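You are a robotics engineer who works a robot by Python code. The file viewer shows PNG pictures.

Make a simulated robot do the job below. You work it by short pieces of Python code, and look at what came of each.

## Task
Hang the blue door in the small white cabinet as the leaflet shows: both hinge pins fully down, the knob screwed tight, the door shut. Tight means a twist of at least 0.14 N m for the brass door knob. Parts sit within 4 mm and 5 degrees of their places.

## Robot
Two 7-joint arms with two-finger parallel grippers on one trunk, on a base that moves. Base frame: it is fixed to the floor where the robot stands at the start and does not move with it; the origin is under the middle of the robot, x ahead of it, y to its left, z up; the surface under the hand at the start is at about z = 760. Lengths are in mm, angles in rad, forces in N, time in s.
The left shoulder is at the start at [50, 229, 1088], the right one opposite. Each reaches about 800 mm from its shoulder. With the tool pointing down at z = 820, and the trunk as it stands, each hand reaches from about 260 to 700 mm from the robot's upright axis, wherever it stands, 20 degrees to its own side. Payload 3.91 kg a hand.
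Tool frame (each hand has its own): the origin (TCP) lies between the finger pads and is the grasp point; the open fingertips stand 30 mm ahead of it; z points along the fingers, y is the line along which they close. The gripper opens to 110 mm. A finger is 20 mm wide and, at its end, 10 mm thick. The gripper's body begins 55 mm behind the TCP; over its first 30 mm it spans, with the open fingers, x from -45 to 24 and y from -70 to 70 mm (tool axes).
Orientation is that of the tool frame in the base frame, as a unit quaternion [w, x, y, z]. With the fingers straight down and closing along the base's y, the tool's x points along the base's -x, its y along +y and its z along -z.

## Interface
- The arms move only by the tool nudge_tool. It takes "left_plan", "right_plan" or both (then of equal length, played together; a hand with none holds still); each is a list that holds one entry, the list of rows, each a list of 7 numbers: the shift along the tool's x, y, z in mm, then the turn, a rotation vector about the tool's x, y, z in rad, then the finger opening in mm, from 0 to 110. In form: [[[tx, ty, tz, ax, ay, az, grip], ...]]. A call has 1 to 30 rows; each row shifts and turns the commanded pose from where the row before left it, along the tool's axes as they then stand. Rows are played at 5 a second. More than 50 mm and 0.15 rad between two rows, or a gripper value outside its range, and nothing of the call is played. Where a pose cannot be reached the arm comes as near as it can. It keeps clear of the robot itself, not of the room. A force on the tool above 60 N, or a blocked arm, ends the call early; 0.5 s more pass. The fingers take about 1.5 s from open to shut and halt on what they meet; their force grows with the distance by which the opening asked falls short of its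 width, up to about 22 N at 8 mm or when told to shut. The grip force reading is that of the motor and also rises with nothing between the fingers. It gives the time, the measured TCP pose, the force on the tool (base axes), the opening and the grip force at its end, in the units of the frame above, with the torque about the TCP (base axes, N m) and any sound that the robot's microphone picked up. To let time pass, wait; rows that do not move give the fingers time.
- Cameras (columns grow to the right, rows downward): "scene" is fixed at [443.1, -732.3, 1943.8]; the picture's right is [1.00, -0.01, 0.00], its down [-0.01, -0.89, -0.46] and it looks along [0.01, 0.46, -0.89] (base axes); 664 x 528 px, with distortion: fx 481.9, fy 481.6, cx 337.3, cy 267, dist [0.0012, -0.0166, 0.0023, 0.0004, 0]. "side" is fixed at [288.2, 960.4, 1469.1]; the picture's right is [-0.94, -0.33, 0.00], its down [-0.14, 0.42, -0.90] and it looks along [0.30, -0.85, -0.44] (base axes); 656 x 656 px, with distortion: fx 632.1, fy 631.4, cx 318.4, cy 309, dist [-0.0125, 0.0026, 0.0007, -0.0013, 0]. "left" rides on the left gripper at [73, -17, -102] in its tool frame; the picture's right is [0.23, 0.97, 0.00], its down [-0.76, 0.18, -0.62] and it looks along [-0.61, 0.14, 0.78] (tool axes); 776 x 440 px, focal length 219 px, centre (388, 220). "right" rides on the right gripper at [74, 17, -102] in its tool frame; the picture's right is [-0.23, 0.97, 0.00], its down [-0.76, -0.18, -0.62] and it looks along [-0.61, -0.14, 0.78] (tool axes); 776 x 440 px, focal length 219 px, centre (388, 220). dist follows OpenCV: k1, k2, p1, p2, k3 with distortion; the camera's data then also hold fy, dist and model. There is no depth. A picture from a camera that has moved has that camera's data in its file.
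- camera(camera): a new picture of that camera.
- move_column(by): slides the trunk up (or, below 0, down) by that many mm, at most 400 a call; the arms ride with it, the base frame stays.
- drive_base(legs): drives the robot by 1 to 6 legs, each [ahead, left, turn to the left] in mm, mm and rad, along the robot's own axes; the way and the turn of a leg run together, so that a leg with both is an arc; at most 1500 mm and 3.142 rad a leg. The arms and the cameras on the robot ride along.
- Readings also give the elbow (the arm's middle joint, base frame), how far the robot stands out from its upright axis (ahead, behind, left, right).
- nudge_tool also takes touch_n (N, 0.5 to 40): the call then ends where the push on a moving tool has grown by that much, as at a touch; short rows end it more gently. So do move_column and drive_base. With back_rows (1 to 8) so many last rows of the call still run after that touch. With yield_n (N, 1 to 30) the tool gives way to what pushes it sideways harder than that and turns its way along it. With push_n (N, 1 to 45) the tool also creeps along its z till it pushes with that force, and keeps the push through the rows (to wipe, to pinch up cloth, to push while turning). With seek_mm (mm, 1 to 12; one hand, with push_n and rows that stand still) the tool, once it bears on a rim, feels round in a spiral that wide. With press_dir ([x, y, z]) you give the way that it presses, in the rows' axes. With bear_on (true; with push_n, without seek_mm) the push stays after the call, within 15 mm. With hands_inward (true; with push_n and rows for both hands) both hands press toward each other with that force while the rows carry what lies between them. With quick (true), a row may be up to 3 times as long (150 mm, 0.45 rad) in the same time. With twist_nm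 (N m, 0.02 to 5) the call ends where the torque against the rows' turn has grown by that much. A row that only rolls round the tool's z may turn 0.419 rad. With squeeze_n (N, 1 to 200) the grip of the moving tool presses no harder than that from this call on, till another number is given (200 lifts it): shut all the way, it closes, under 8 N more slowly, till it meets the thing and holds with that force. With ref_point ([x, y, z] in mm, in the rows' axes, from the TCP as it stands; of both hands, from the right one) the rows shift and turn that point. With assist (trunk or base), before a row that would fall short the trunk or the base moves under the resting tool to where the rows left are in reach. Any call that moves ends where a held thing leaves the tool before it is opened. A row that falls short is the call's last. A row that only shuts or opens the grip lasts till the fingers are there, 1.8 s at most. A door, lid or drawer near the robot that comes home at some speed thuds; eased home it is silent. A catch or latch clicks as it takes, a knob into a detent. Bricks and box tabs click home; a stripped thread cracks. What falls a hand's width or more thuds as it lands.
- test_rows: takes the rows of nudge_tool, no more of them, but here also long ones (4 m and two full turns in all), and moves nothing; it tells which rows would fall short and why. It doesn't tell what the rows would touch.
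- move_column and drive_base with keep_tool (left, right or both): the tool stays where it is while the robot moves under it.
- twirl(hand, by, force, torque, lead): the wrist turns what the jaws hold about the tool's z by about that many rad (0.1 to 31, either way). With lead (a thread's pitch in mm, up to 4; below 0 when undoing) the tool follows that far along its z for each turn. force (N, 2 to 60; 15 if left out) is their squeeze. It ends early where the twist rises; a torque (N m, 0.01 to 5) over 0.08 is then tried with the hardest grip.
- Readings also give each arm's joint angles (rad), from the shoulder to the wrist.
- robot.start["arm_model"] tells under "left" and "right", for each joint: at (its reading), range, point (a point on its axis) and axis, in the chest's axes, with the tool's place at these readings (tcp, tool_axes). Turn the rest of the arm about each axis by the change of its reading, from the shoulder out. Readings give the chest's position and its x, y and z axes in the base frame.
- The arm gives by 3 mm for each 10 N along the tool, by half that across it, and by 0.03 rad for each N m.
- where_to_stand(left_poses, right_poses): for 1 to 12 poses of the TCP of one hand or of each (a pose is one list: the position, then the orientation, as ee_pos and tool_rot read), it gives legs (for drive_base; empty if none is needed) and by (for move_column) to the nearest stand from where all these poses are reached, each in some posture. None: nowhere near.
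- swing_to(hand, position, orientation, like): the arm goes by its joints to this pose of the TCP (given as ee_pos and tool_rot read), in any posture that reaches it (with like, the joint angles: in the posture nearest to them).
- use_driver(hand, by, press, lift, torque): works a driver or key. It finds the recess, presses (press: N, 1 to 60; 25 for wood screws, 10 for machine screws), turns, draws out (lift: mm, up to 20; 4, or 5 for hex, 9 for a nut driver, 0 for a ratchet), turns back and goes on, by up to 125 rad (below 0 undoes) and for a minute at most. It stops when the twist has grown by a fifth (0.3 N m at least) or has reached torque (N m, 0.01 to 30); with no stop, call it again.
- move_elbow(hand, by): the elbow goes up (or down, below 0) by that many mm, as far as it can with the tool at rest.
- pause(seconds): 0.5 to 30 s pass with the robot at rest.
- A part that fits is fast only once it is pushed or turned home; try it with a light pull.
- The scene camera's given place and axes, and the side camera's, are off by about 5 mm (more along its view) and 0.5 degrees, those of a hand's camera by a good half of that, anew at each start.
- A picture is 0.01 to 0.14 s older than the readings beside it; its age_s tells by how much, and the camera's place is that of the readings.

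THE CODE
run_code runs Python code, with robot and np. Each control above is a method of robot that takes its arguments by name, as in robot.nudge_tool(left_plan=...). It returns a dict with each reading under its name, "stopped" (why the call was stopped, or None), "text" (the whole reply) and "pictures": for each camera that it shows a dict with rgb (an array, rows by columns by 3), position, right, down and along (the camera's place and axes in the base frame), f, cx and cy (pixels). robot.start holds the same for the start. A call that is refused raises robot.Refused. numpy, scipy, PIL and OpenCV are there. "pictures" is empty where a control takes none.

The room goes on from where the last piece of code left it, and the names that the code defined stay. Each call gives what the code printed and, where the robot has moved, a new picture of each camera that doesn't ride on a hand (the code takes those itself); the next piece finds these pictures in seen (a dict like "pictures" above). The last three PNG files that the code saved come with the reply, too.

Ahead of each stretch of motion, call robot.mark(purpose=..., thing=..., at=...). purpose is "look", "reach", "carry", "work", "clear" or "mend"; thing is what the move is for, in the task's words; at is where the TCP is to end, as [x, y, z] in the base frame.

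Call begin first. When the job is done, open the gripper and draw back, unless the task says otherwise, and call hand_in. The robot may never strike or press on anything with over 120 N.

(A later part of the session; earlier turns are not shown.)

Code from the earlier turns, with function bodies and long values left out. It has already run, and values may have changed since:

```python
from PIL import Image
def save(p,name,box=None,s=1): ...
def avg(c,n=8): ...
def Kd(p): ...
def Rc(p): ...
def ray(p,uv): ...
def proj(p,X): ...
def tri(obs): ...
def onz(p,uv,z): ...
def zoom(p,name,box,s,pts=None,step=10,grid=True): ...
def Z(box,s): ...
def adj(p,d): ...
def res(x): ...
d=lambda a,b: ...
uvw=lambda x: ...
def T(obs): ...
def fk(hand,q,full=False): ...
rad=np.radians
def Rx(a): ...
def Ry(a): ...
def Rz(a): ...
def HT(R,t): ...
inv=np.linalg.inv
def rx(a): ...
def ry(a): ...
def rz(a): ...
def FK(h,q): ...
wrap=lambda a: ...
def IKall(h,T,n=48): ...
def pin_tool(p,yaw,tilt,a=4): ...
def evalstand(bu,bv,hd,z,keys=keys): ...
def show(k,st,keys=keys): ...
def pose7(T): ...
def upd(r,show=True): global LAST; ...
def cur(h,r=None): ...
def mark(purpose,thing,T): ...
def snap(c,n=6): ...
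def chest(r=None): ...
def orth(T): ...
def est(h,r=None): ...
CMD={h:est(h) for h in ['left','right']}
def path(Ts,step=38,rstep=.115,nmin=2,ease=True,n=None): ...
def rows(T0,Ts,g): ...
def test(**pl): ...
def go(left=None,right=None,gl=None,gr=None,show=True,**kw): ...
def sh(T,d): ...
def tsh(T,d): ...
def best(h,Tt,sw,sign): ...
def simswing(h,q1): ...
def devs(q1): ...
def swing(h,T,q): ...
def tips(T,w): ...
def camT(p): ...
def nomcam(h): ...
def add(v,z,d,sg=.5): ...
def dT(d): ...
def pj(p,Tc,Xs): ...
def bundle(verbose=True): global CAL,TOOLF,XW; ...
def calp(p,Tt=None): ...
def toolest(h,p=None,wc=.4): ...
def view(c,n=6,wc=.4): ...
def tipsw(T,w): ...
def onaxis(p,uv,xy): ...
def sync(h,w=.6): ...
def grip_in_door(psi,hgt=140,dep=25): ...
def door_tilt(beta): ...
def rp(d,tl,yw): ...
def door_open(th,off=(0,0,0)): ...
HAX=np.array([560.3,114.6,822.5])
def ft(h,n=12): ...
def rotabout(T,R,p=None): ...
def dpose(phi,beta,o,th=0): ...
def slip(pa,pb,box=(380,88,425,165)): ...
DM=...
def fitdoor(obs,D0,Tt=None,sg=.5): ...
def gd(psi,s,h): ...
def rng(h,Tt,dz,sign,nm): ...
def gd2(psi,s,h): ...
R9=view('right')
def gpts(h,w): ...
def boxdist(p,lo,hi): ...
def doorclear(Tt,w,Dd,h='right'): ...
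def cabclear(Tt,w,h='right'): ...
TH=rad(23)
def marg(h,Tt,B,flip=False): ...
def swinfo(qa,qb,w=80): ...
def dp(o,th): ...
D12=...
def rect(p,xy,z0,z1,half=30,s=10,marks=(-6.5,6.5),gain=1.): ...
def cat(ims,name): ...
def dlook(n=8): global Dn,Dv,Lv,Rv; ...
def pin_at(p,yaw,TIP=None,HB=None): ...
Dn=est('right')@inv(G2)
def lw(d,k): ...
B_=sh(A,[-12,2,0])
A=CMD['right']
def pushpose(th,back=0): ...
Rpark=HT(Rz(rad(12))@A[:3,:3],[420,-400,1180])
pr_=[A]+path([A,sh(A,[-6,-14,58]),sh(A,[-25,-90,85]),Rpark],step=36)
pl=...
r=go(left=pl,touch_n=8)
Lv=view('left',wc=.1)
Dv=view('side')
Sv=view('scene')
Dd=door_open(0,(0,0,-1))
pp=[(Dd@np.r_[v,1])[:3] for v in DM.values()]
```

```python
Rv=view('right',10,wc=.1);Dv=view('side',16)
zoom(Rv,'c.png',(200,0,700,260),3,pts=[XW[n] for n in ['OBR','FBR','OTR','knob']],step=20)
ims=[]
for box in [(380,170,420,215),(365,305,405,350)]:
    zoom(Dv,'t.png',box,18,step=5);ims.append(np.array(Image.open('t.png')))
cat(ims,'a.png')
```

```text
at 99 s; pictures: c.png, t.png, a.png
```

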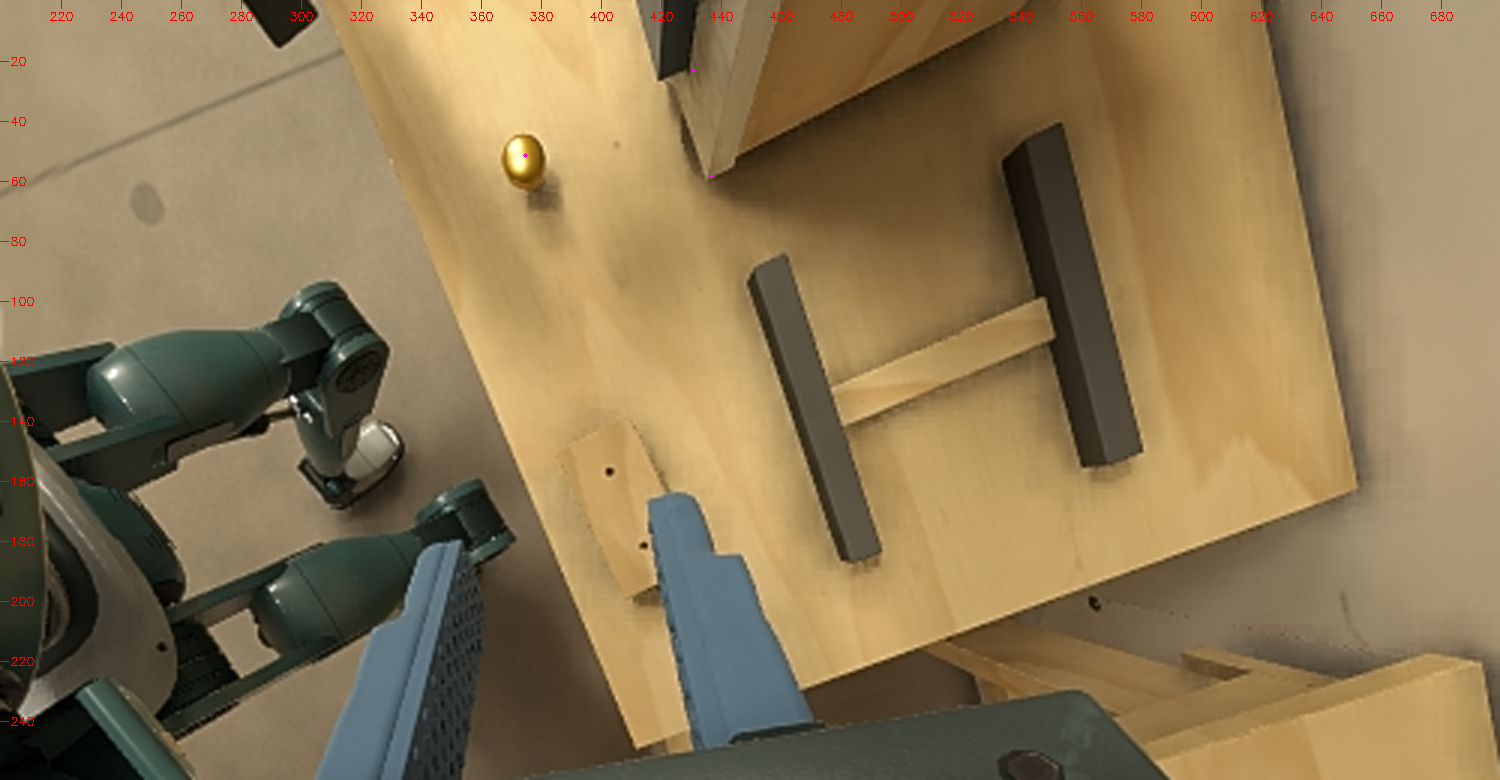

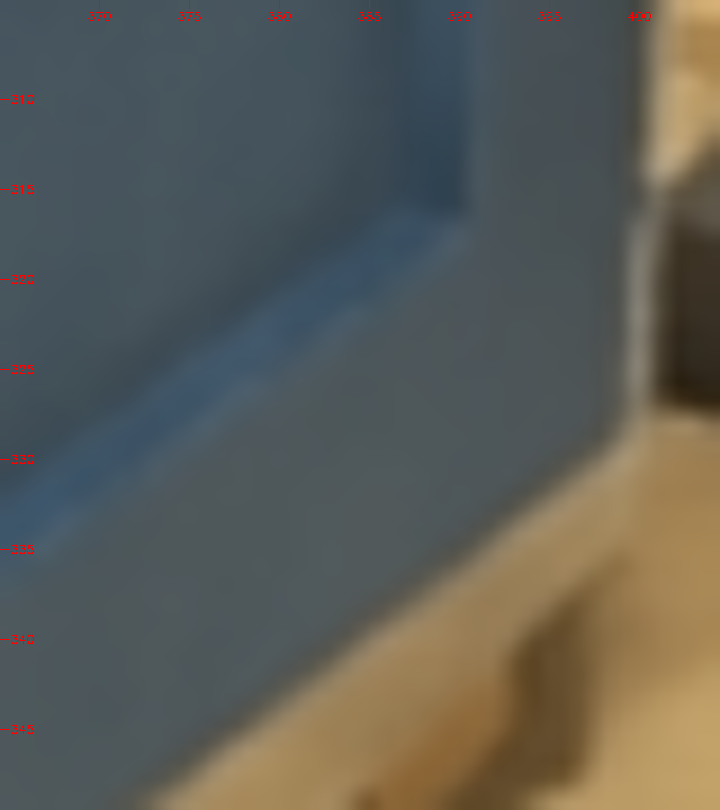

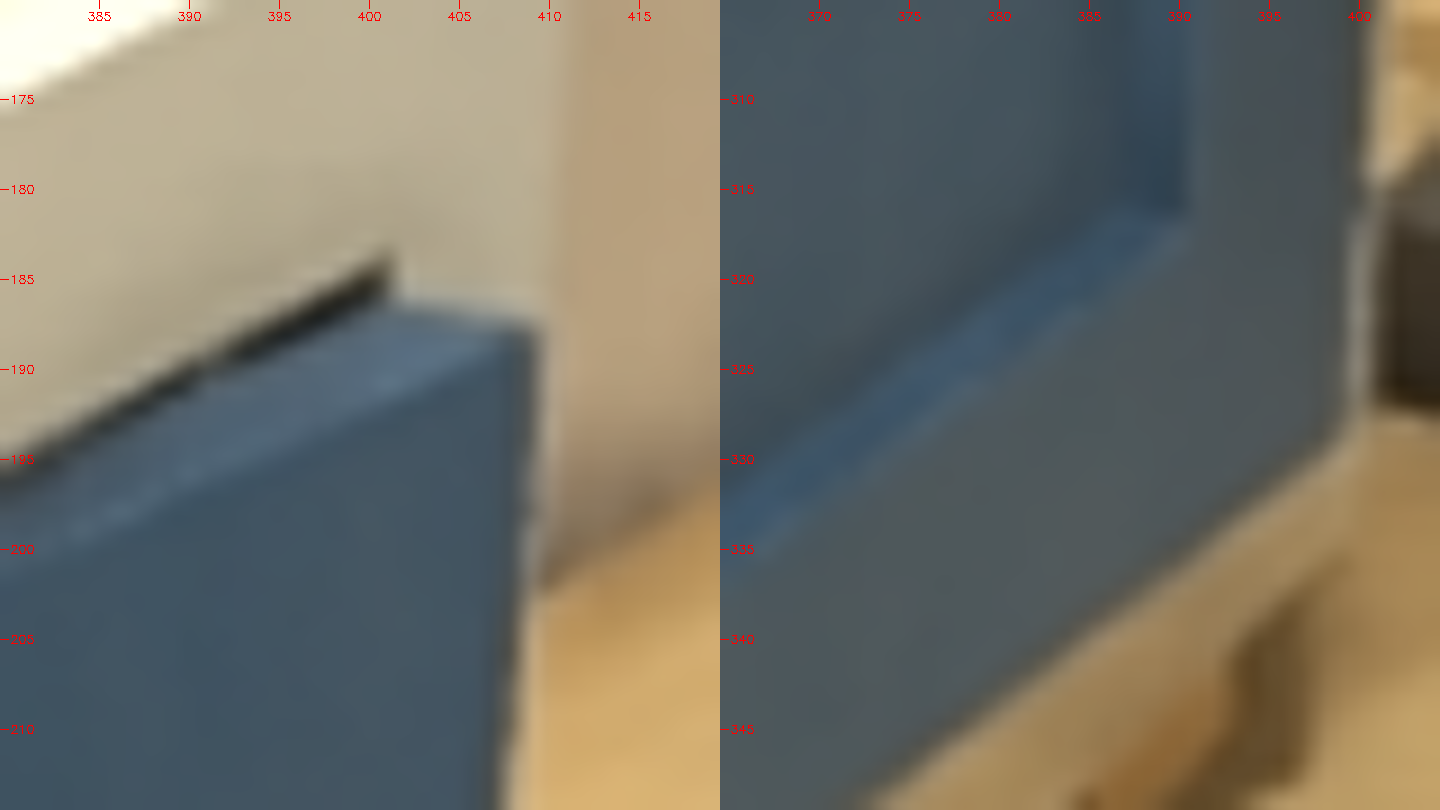

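```python
A=CMD['left']
st=[(1.3,0,0),(2.5,.1,.3),(2.8,.5,1.3),(3.0,.9,2.3),(3.2,1.3,3.3),(3.5,1.6,4.2),(4.2,1.7,4.5),(5.5,1.7,4.5),(7.5,1.7,4.5),(10,1.7,4.5),(12.5,1.7,4.5),(15,1.7,4.5),(17,1.7,4.5),(18.5,1.7,4.5),(19.7,1.7,4.5),(20.7,1.7,4.5)]
pl=[sh(A,d) for d in st];pl+=[pl[-1]]*2
r=go(left=pl,touch_n=14)
Lv=view('left',wc=.1);Dv=view('side');Sv=view('scene')
print('finger edge',Lv['T']@[-10,0,30,1])
pp+= [XW[n] for n in ['FTR','FTL','FBR','FBL']]
zoom(Dv,'a.png',(300,150,470,415),5,pts=pp)
zoom(Lv,'c.png',(0,0,776,440),2,pts=pp+[XW['knob']],step=50)
zoom(Sv,'b.png',(300,100,420,340),5,pts=pp)
```

```text
stopped: None t 103.0
left uvw [ 539.64 -118.06  993.8 ] z [ 0.81 -0.04 -0.58] F [-12.93   0.75  -0.4 ] M [0.03 0.15 0.19] w 17.5 0.8 
   q [ 1.12  0.27 -1.06  1.99  0.4  -1.64  1.  ] E [305. 147. 966.]
right uvw [ 418.47 -398.99 1178.3 ] z [ 0.09  0.43 -0.9 ] F [-0.44  0.62  0.1 ] M [-0.    0.01  0.  ] w 39.9 0.0 
   q [ 1.77  1.16 -0.82  1.96 -0.96  1.9  -0.08] E [ 329. -669. 1129.]
left joints allow a turn about the tool's z of: [5.411, -2.618]
left meas-cmd [-3.37  0.58 -0.47] [-0.48  0.17  0.67]
finger edge [ 570.73 -119.25  984.93    1.  ]
at 103 s; pictures: scene, side, a.png, c.png, b.png
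```

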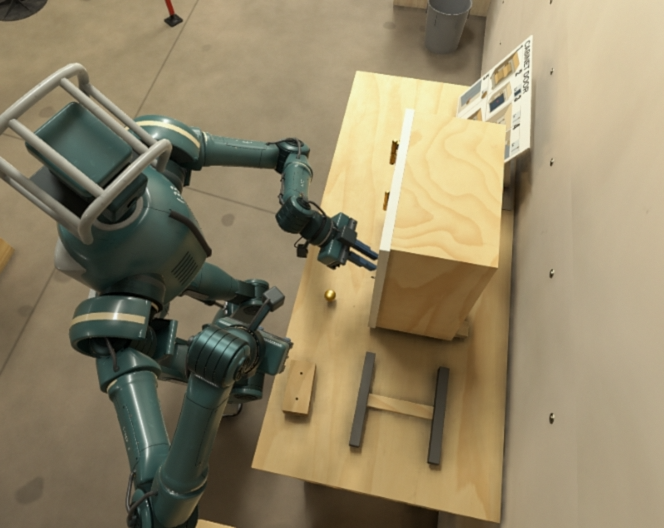

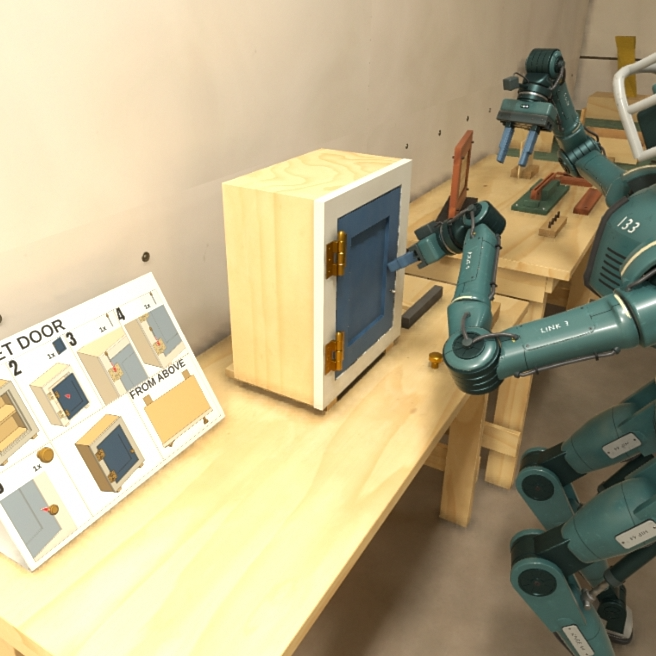

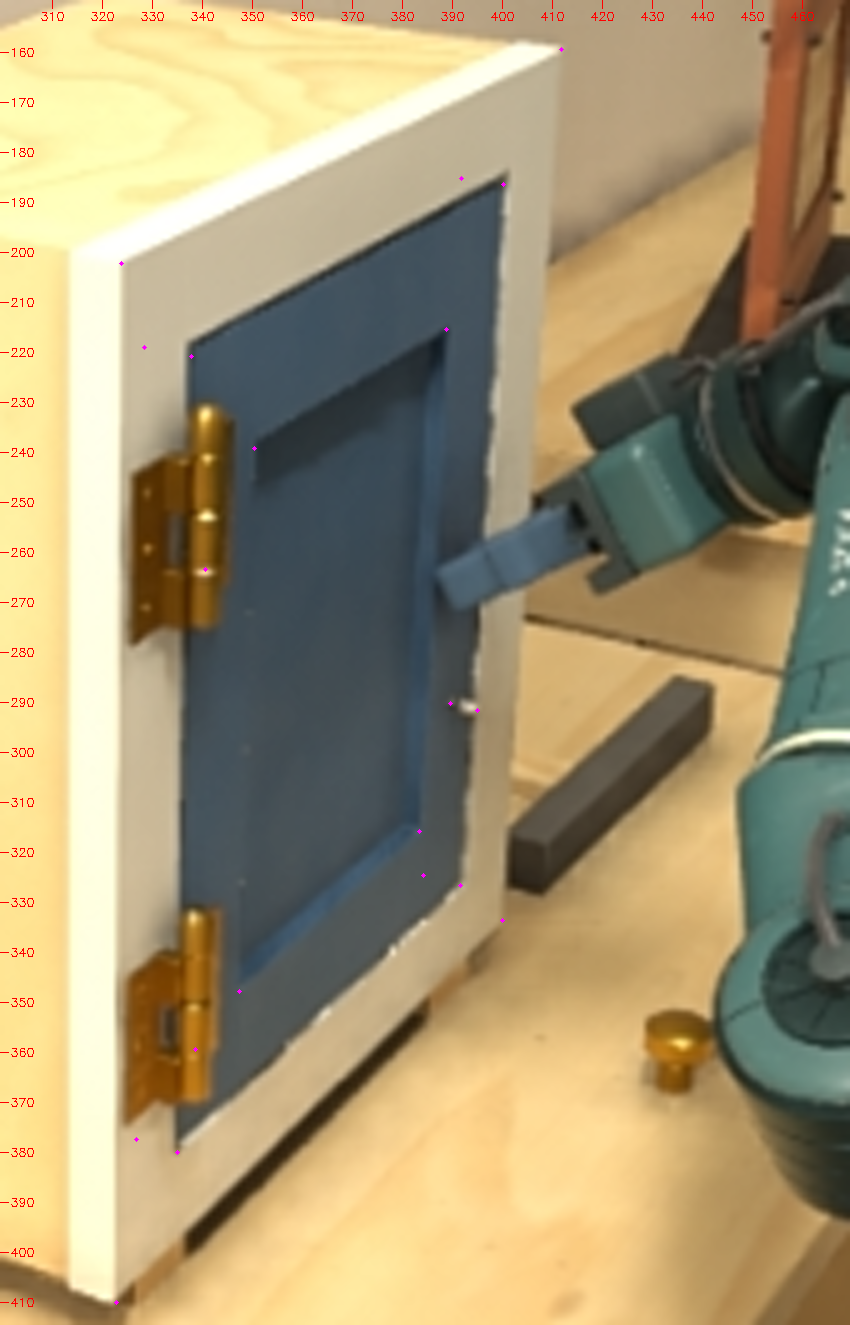

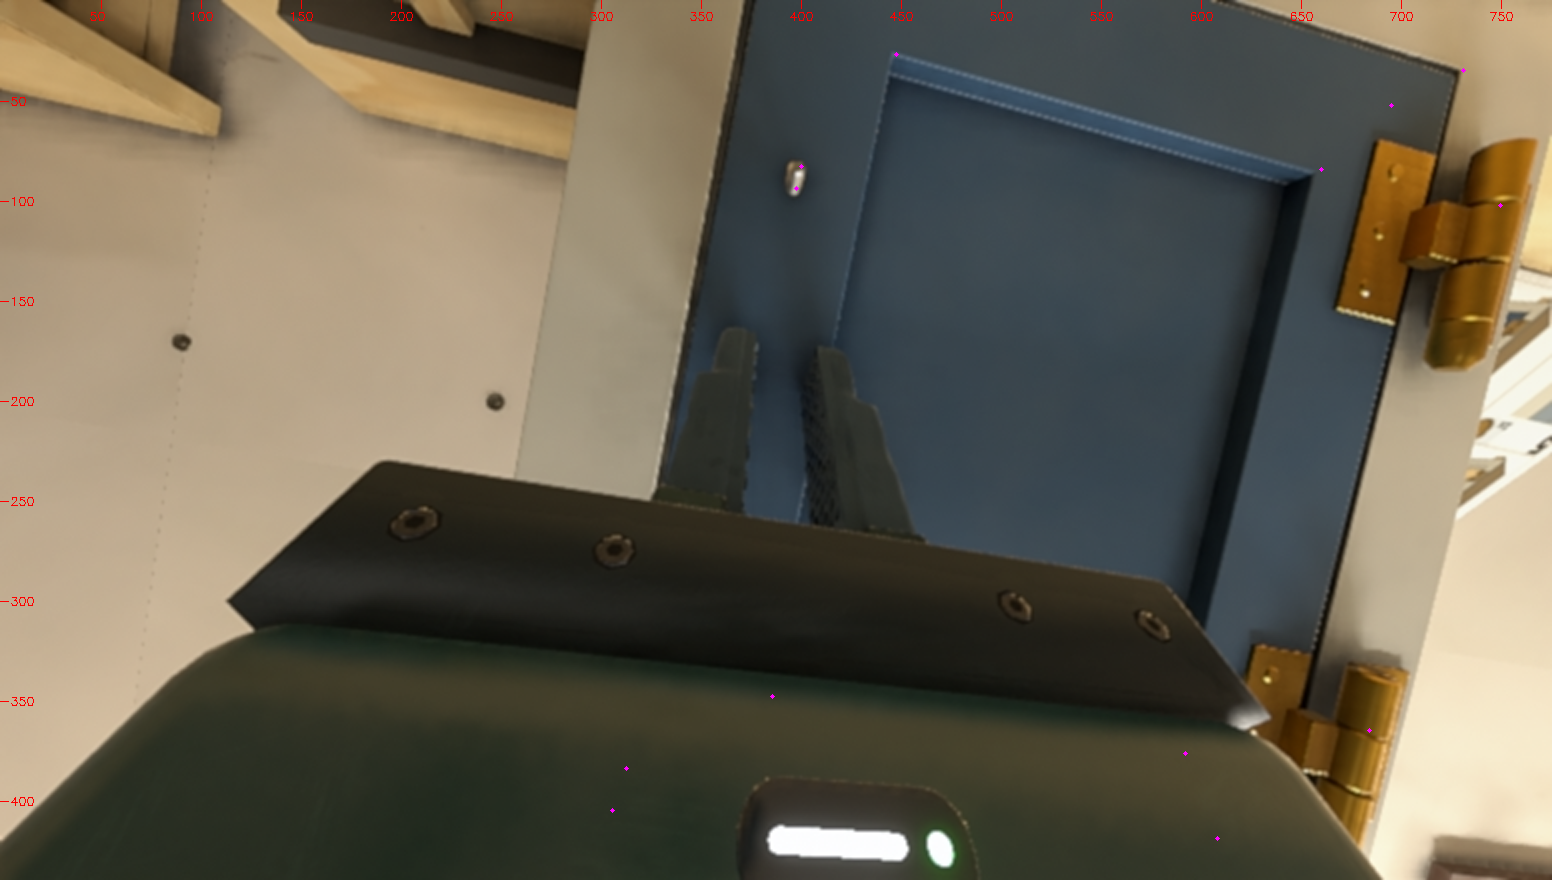

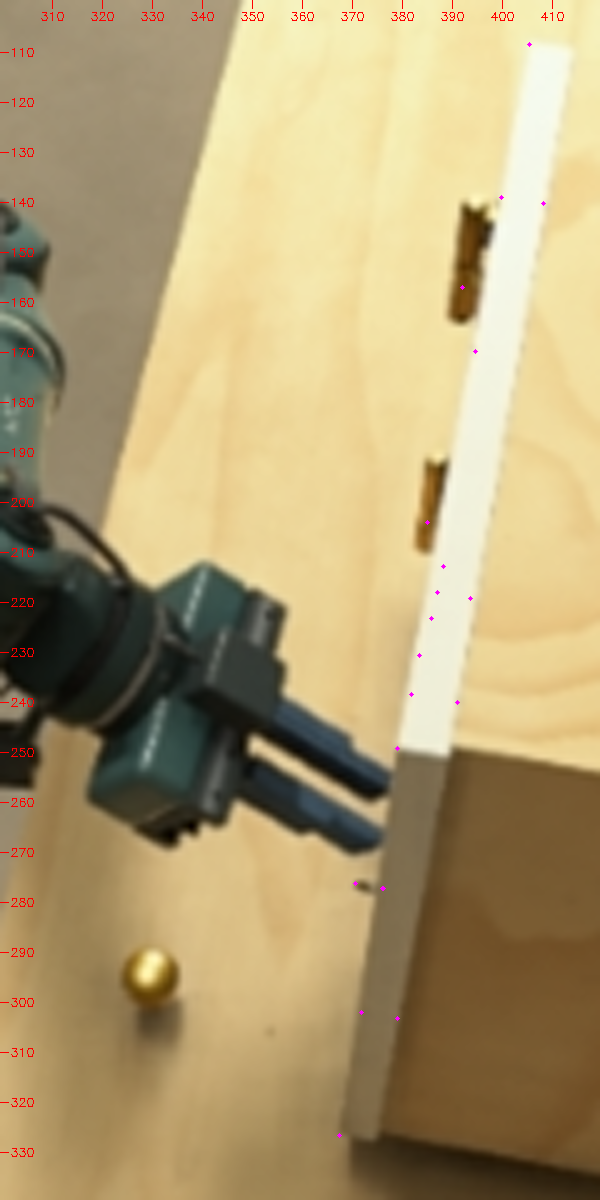

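```python
KN=np.array([460.5,-134.2,0])
Kg=pin_tool(KN+[0,0,773],0,rad(90),a=0)
pl=path([CMD['left'],pin_tool([520,-122,965],rad(-3),rad(45),a=0),pin_tool([466,-133,865],0,rad(82),a=0),sh(Kg,[0,0,38])],step=32)
r=test(left=pl+[Kg,sh(Kg,[0,0,40]),pin_tool([530,-124,917],0,0,a=0),pin_tool([560,-124,917],0,0,a=0)])
if 'every row' in r['text']:
    mark('reach','brass door knob',Kg)
    go(left=pl,gl=np.clip(np.linspace(5,75,len(pl)),17,52))
    Lv=view('left',wc=.1);Dv=view('side');Sv=view('scene');Rv=view('right',wc=.1)
    cat([rect(Lv,KN,740,835,25,9,marks=(-15,15)),rect(D12,KN,740,835,25,9,marks=(-15,15)),rect(R9,KN,740,835,25,9,marks=(-15,15))],'a.png')
    circ=lambda r,z,n=16:[KN+[r*np.cos(a),r*np.sin(a),z] for a in np.linspace(0,2*np.pi,n,endpoint=False)]
    zoom(Lv,'c.png',(320,100,460,220),9,pts=circ(15,786)+circ(7,760,8)+tipsw(Lv['T'],52))
```

```text
every row is in reach
stopped: None t 105.6
left uvw [ 463.7  -136.93  838.7 ] z [ 0. -0. -1.] F [-0.22  0.57 -0.3 ] M [0.02 0.02 0.01] w 51.8 0.1 
   q [ 1.21  0.21 -1.33  1.62  1.22 -1.73  1.14] E [319. 127. 986.]
right uvw [ 419.79 -398.5  1176.9 ] z [ 0.08  0.43 -0.9 ] F [-0.34 -1.3   0.1 ] M [-0.01  0.02 -0.01] w 39.9 0.1 
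   q [ 1.77  1.16 -0.82  1.96 -0.96  1.9  -0.08] E [ 324. -670. 1129.]
left joints allow a turn about the tool's z of: [4.189, -1.92]
left meas-cmd [ 3.08 -1.99 -2.35] [-0.22 -0.14  0.65]
at 106 s; pictures: scene, side, a.png, c.png
```

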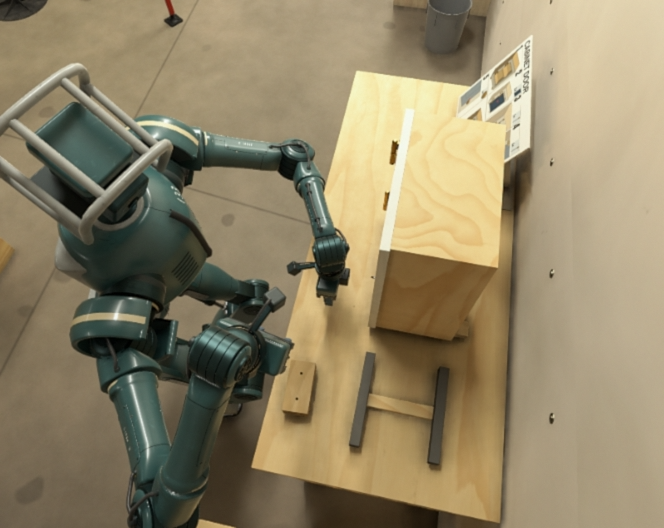

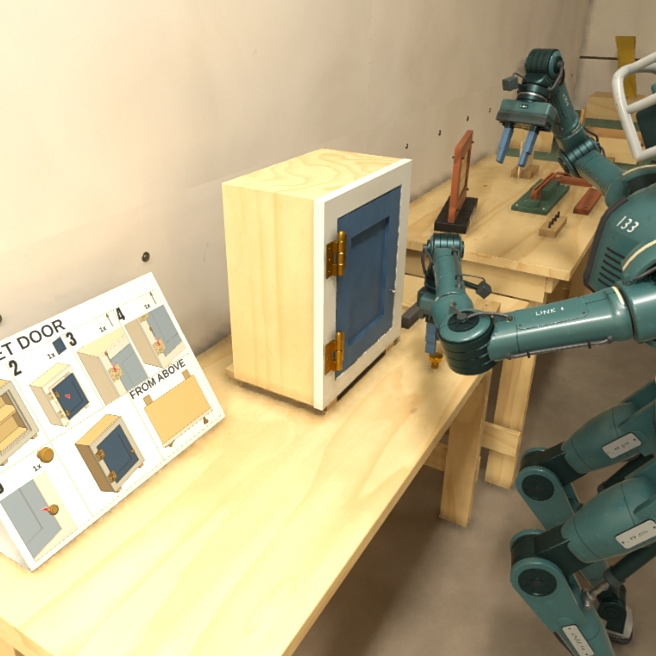

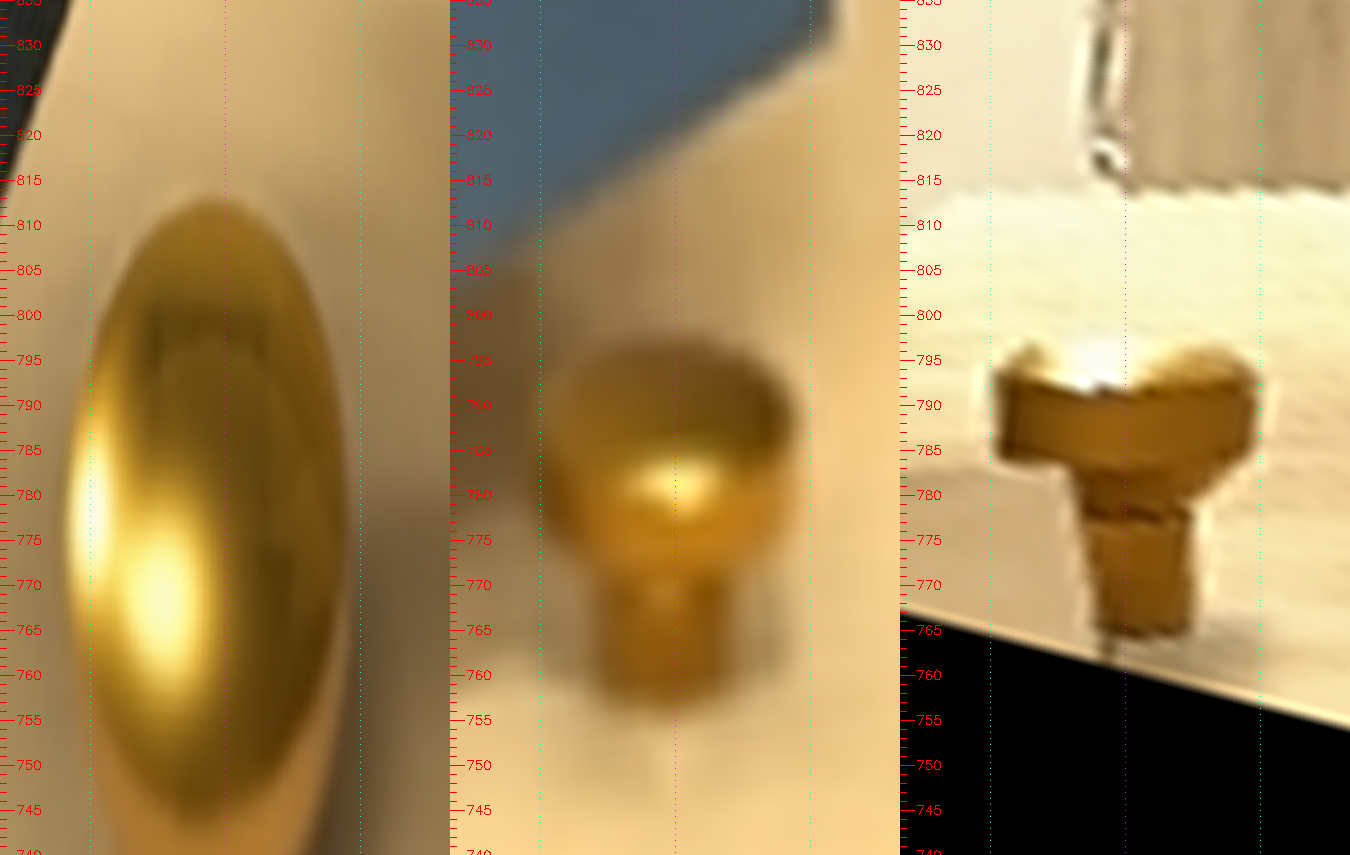

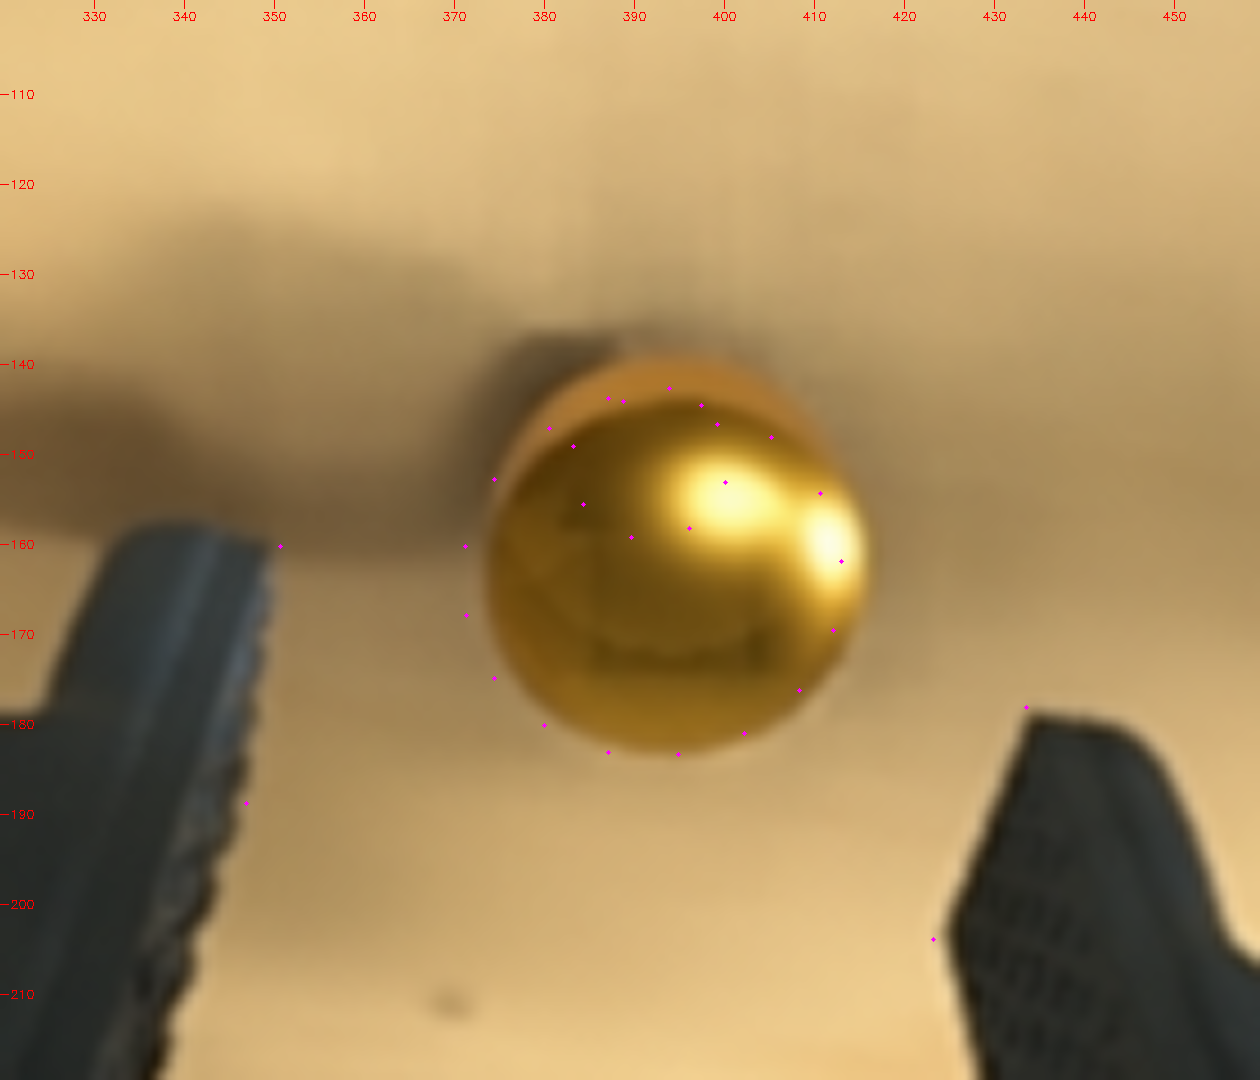

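```python
KN=onz(Lv,Z((320,100),9)(675,577),786);print(KN);KN[2]=0
CMD['left']=Lv['T'].copy()
Kg=pin_tool(KN+[0,0,772],0,rad(90),a=0)
pl=path([CMD['left'],Kg],n=5)+[Kg,Kg]
go(left=pl,gl=[52,50,47,44,44,44,0])
Lv=view('left',wc=.1);Dv=view('side')
Tl=Lv['T'];print(inv(Tl)@np.r_[KN+[0,0,786],1])
tc_=lambda T,r,z,n=16:[(T@[r*np.cos(a),r*np.sin(a),z,1])[:3] for a in np.linspace(0,2*np.pi,n,endpoint=False)]
zoom(Lv,'c.png',(330,140,450,250),9,pts=tc_(Tl,15,Tl[2,3]-786))
cat([rect(Dv,KN,740,835,25,9,marks=(-15,15))],'a.png');Lk=Lv
```

```text
[ 459.15 -132.65  786.  ]
stopped: None t 108.0
left uvw [ 460.18 -131.84  804.  ] z [ 0. -0. -1.] F [0.31 0.47 0.2 ] M [ 0.   -0.01 -0.03] w 28.9 21.7 
   q [ 1.16  0.23 -1.37  1.62  1.17 -1.67  1.12] E [311. 132. 967.]
right uvw [ 419.81 -398.6  1177.  ] z [ 0.08  0.43 -0.9 ] F [ 0.04 -0.2  -0.2 ] M [-0.    0.02  0.  ] w 39.9 0.0 
   q [ 1.77  1.16 -0.82  1.96 -0.96  1.9  -0.08] E [ 324. -670. 1129.]
left joints allow a turn about the tool's z of: [4.189, -2.094]
left meas-cmd [0.48 1.08 2.05] [-0.2  -0.25 -0.03]
[ 0.4  -1.22 17.93  1.  ]
at 108 s; pictures: scene, side, c.png, a.png
```

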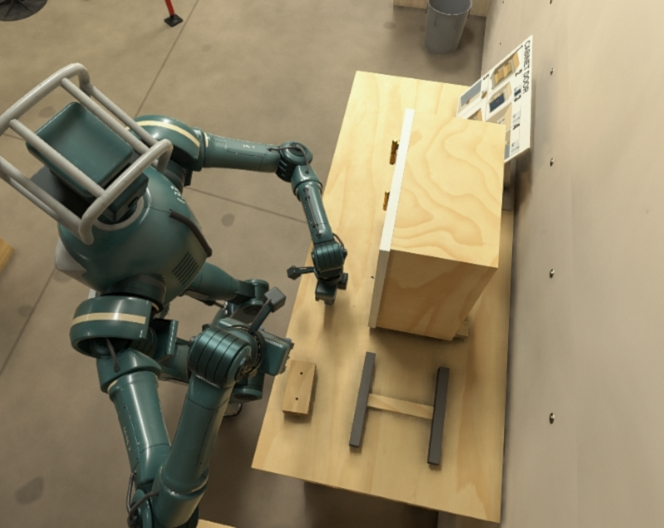

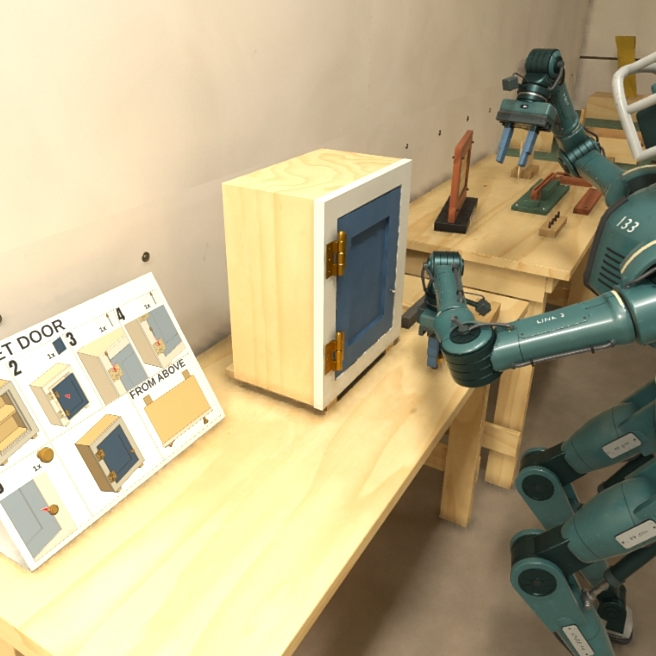

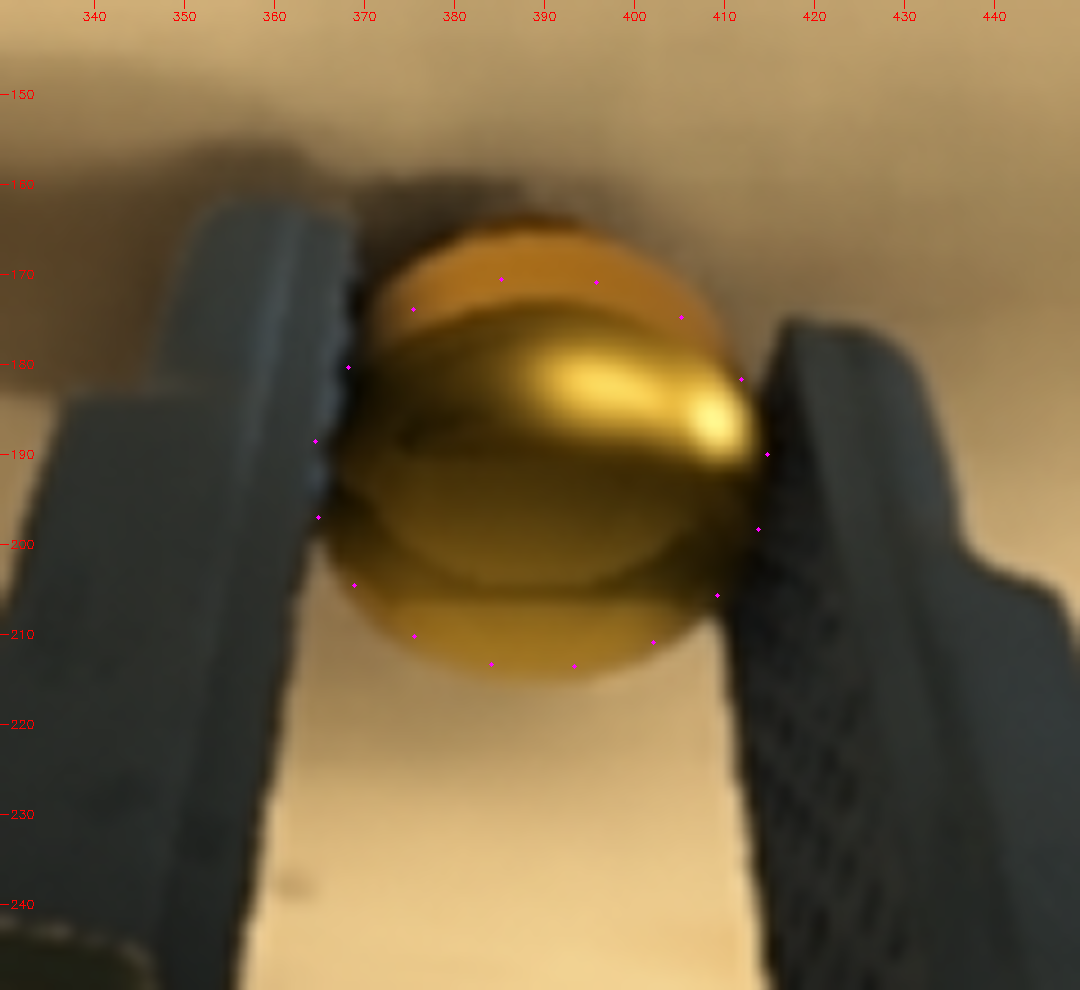

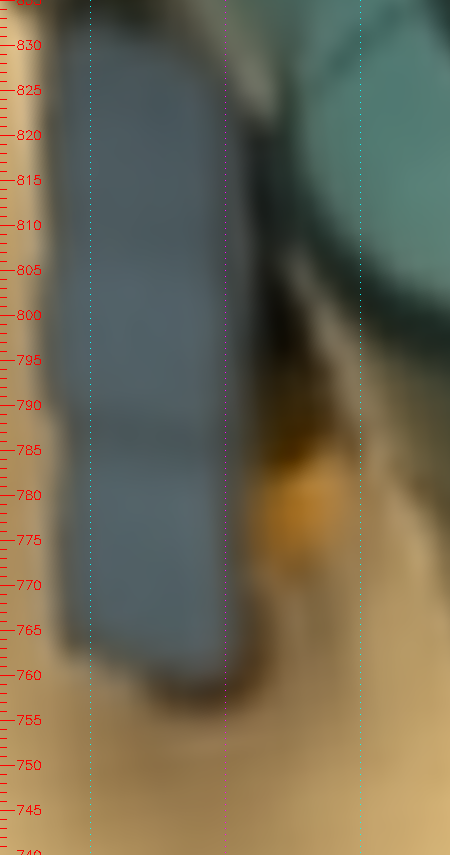

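```python
CMD['left']=Lv['T'].copy();A=CMD['left']
KB=np.array([-1,0,43.5]);ST=np.array([558.9,-124.6,916.8])
def knob_at(p,tilt=0,yaw=0):
    R=pin_tool([0,0,0],rad(yaw),rad(tilt))[:3,:3];return HT(R,np.array(p)-R@KB)
Kp=knob_at(ST-[14,0,0])
pl=path([A,knob_at([462,-132,790],86),knob_at([505,-128,870],42),Kp],step=30,rstep=.12)
r=test(left=pl+[sh(Kp,[27,0,0])])
if 'every row' in r['text']:
    mark('carry','brass door knob',sh(Kp,[14,0,0]))
    go(left=pl)
    Lv=view('left',wc=.1);Dv=view('side',10);Sv=view('scene',10)
    Tl=Lv['T'];kb=(Tl@np.r_[KB,1])[:3];print(kb)
    pts=[ST,ST+[12.6,0,0],kb]
    zoom(Lv,'c.png',(330,110,460,240),8,pts=pts+tc_(Tl,6.3,43.5,12)+tc_(Tl,15,18))
    zoom(Dv,'a.png',(375,265,445,320),14,pts=pts,step=5)
    zoom(Sv,'b.png',(330,245,390,300),14,pts=pts,step=5)
```

```text
every row is in reach
stopped: None t 111.5
left uvw [ 500.08 -127.22  916.9 ] z [ 1. -0. -0.] F [ 0.82 -0.03 -0.3 ] M [-0.01  0.04  0.04] w 28.9 21.9 
   q [ 1.21  0.36 -1.84  2.06 -0.49 -1.59  1.74] E [299. 167. 975.]
right uvw [ 419.91 -398.58 1176.9 ] z [ 0.08  0.43 -0.9 ] F [-0.37 -0.18 -0.3 ] M [-0.04 -0.02 -0.01] w 39.9 0.0 
   q [ 1.77  1.16 -0.82  1.96 -0.96  1.91 -0.08] E [ 329. -668. 1128.]
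left joints allow a turn about the tool's z of: [5.585, -2.094]
left meas-cmd [-1.44 -2.74  1.23] [ 0.06  0.25 -0.19]
[ 543.59 -126.89  917.3 ]
at 112 s; pictures: scene, side, c.png, a.png, b.png
```

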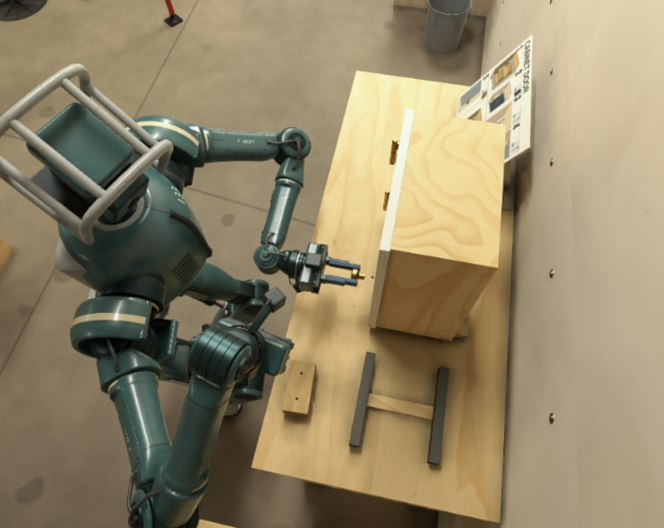

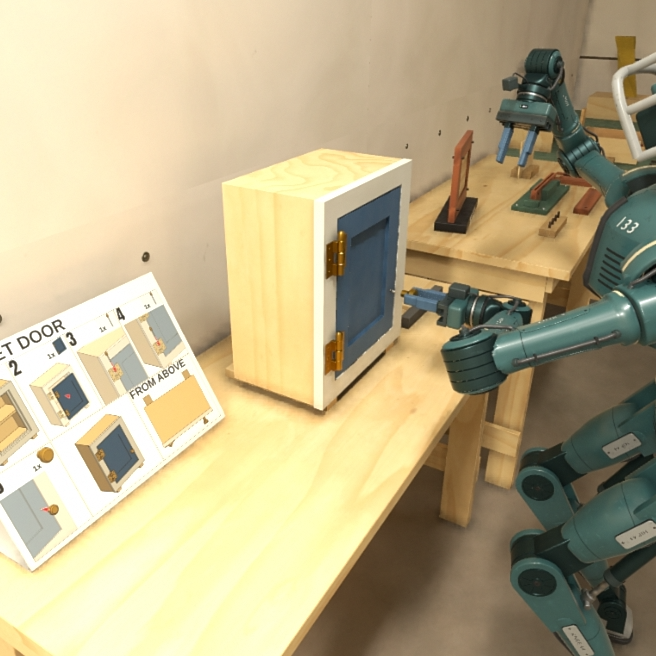

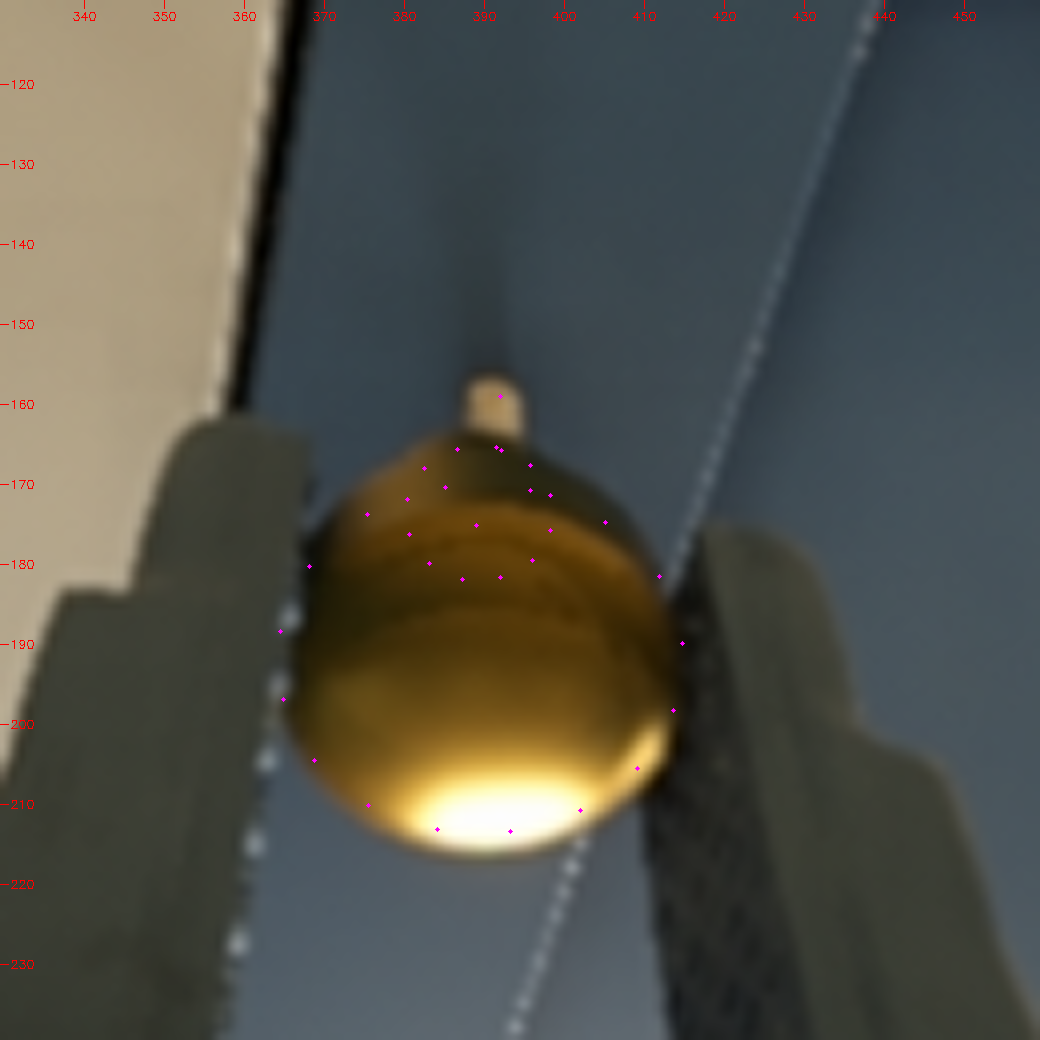

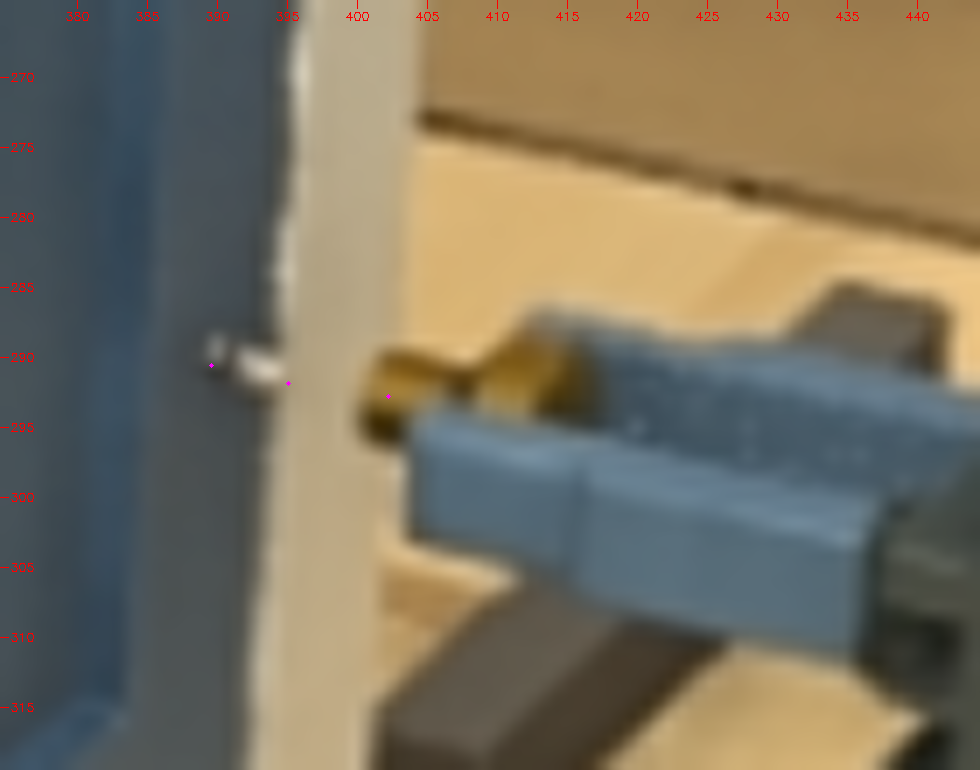

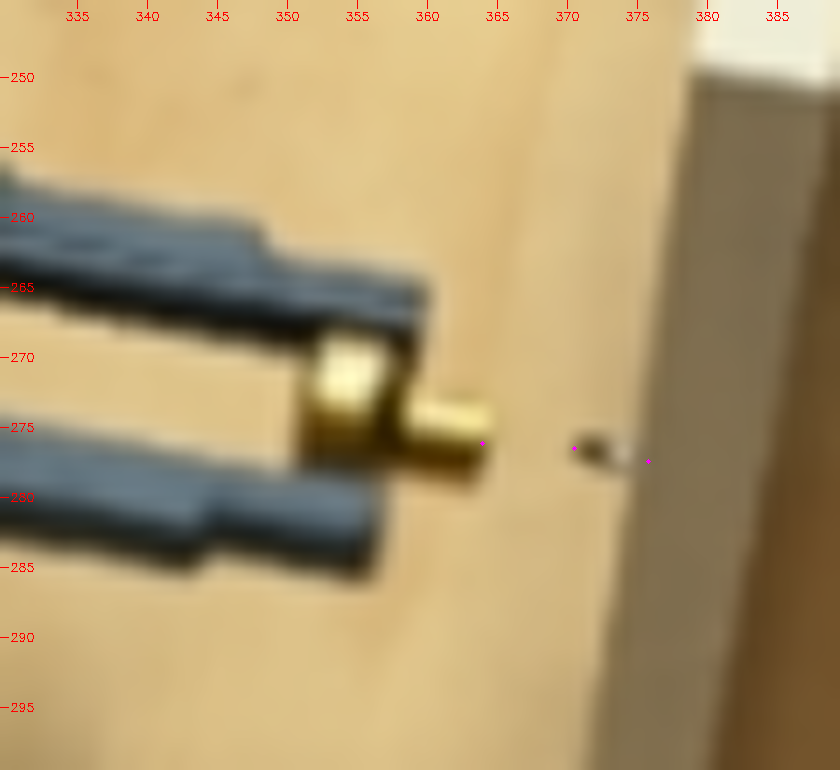

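```python
ST=np.array([558.9,-124.9,917.5]);CMD['left']=Lv['T'].copy()
K1_=knob_at(ST-[3,0,0])
go(left=path([CMD['left'],K1_],n=4)+[K1_]*2)
def klook():
    global Lv,Dv,Sv,Tl,kb
    Lv=view('left',wc=.1);Dv=view('side',10);Sv=view('scene',10)
    Tl=Lv['T'];kb=(Tl@np.r_[KB,1])[:3];print('knob base',kb)
    pts=[ST,ST+[12.6,0,0],kb]
    zoom(Lv,'c.png',(330,110,460,240),6,pts=pts+tc_(Tl,15,18))
    zoom(Dv,'a.png',(375,265,445,320),12,pts=pts,step=5)
    zoom(Sv,'b.png',(330,245,390,300),12,pts=pts,step=5)
klook()
```

```text
stopped: None t 112.8
left uvw [ 513.43 -124.61  919.6 ] z [ 1.    0.   -0.01] F [-0.33 -0.38 -0.3 ] M [-0.02  0.01  0.01] w 28.9 21.7 
   q [ 1.22  0.36 -1.83  2.03 -0.47 -1.55  1.74] E [298. 169. 984.]
right uvw [ 419.79 -398.5  1177.  ] z [ 0.08  0.43 -0.9 ] F [0.19 0.55 0.4 ] M [0.03 0.03 0.02] w 39.9 0.0 
   q [ 1.77  1.16 -0.82  1.96 -0.96  1.91 -0.08] E [ 329. -668. 1128.]
left joints allow a turn about the tool's z of: [5.585, -2.094]
left meas-cmd [0.7  0.18 2.45] [0.13 0.34 0.04]
knob base [ 556.75 -124.4   919.13]
at 113 s; pictures: scene, side, c.png, a.png, b.png
```

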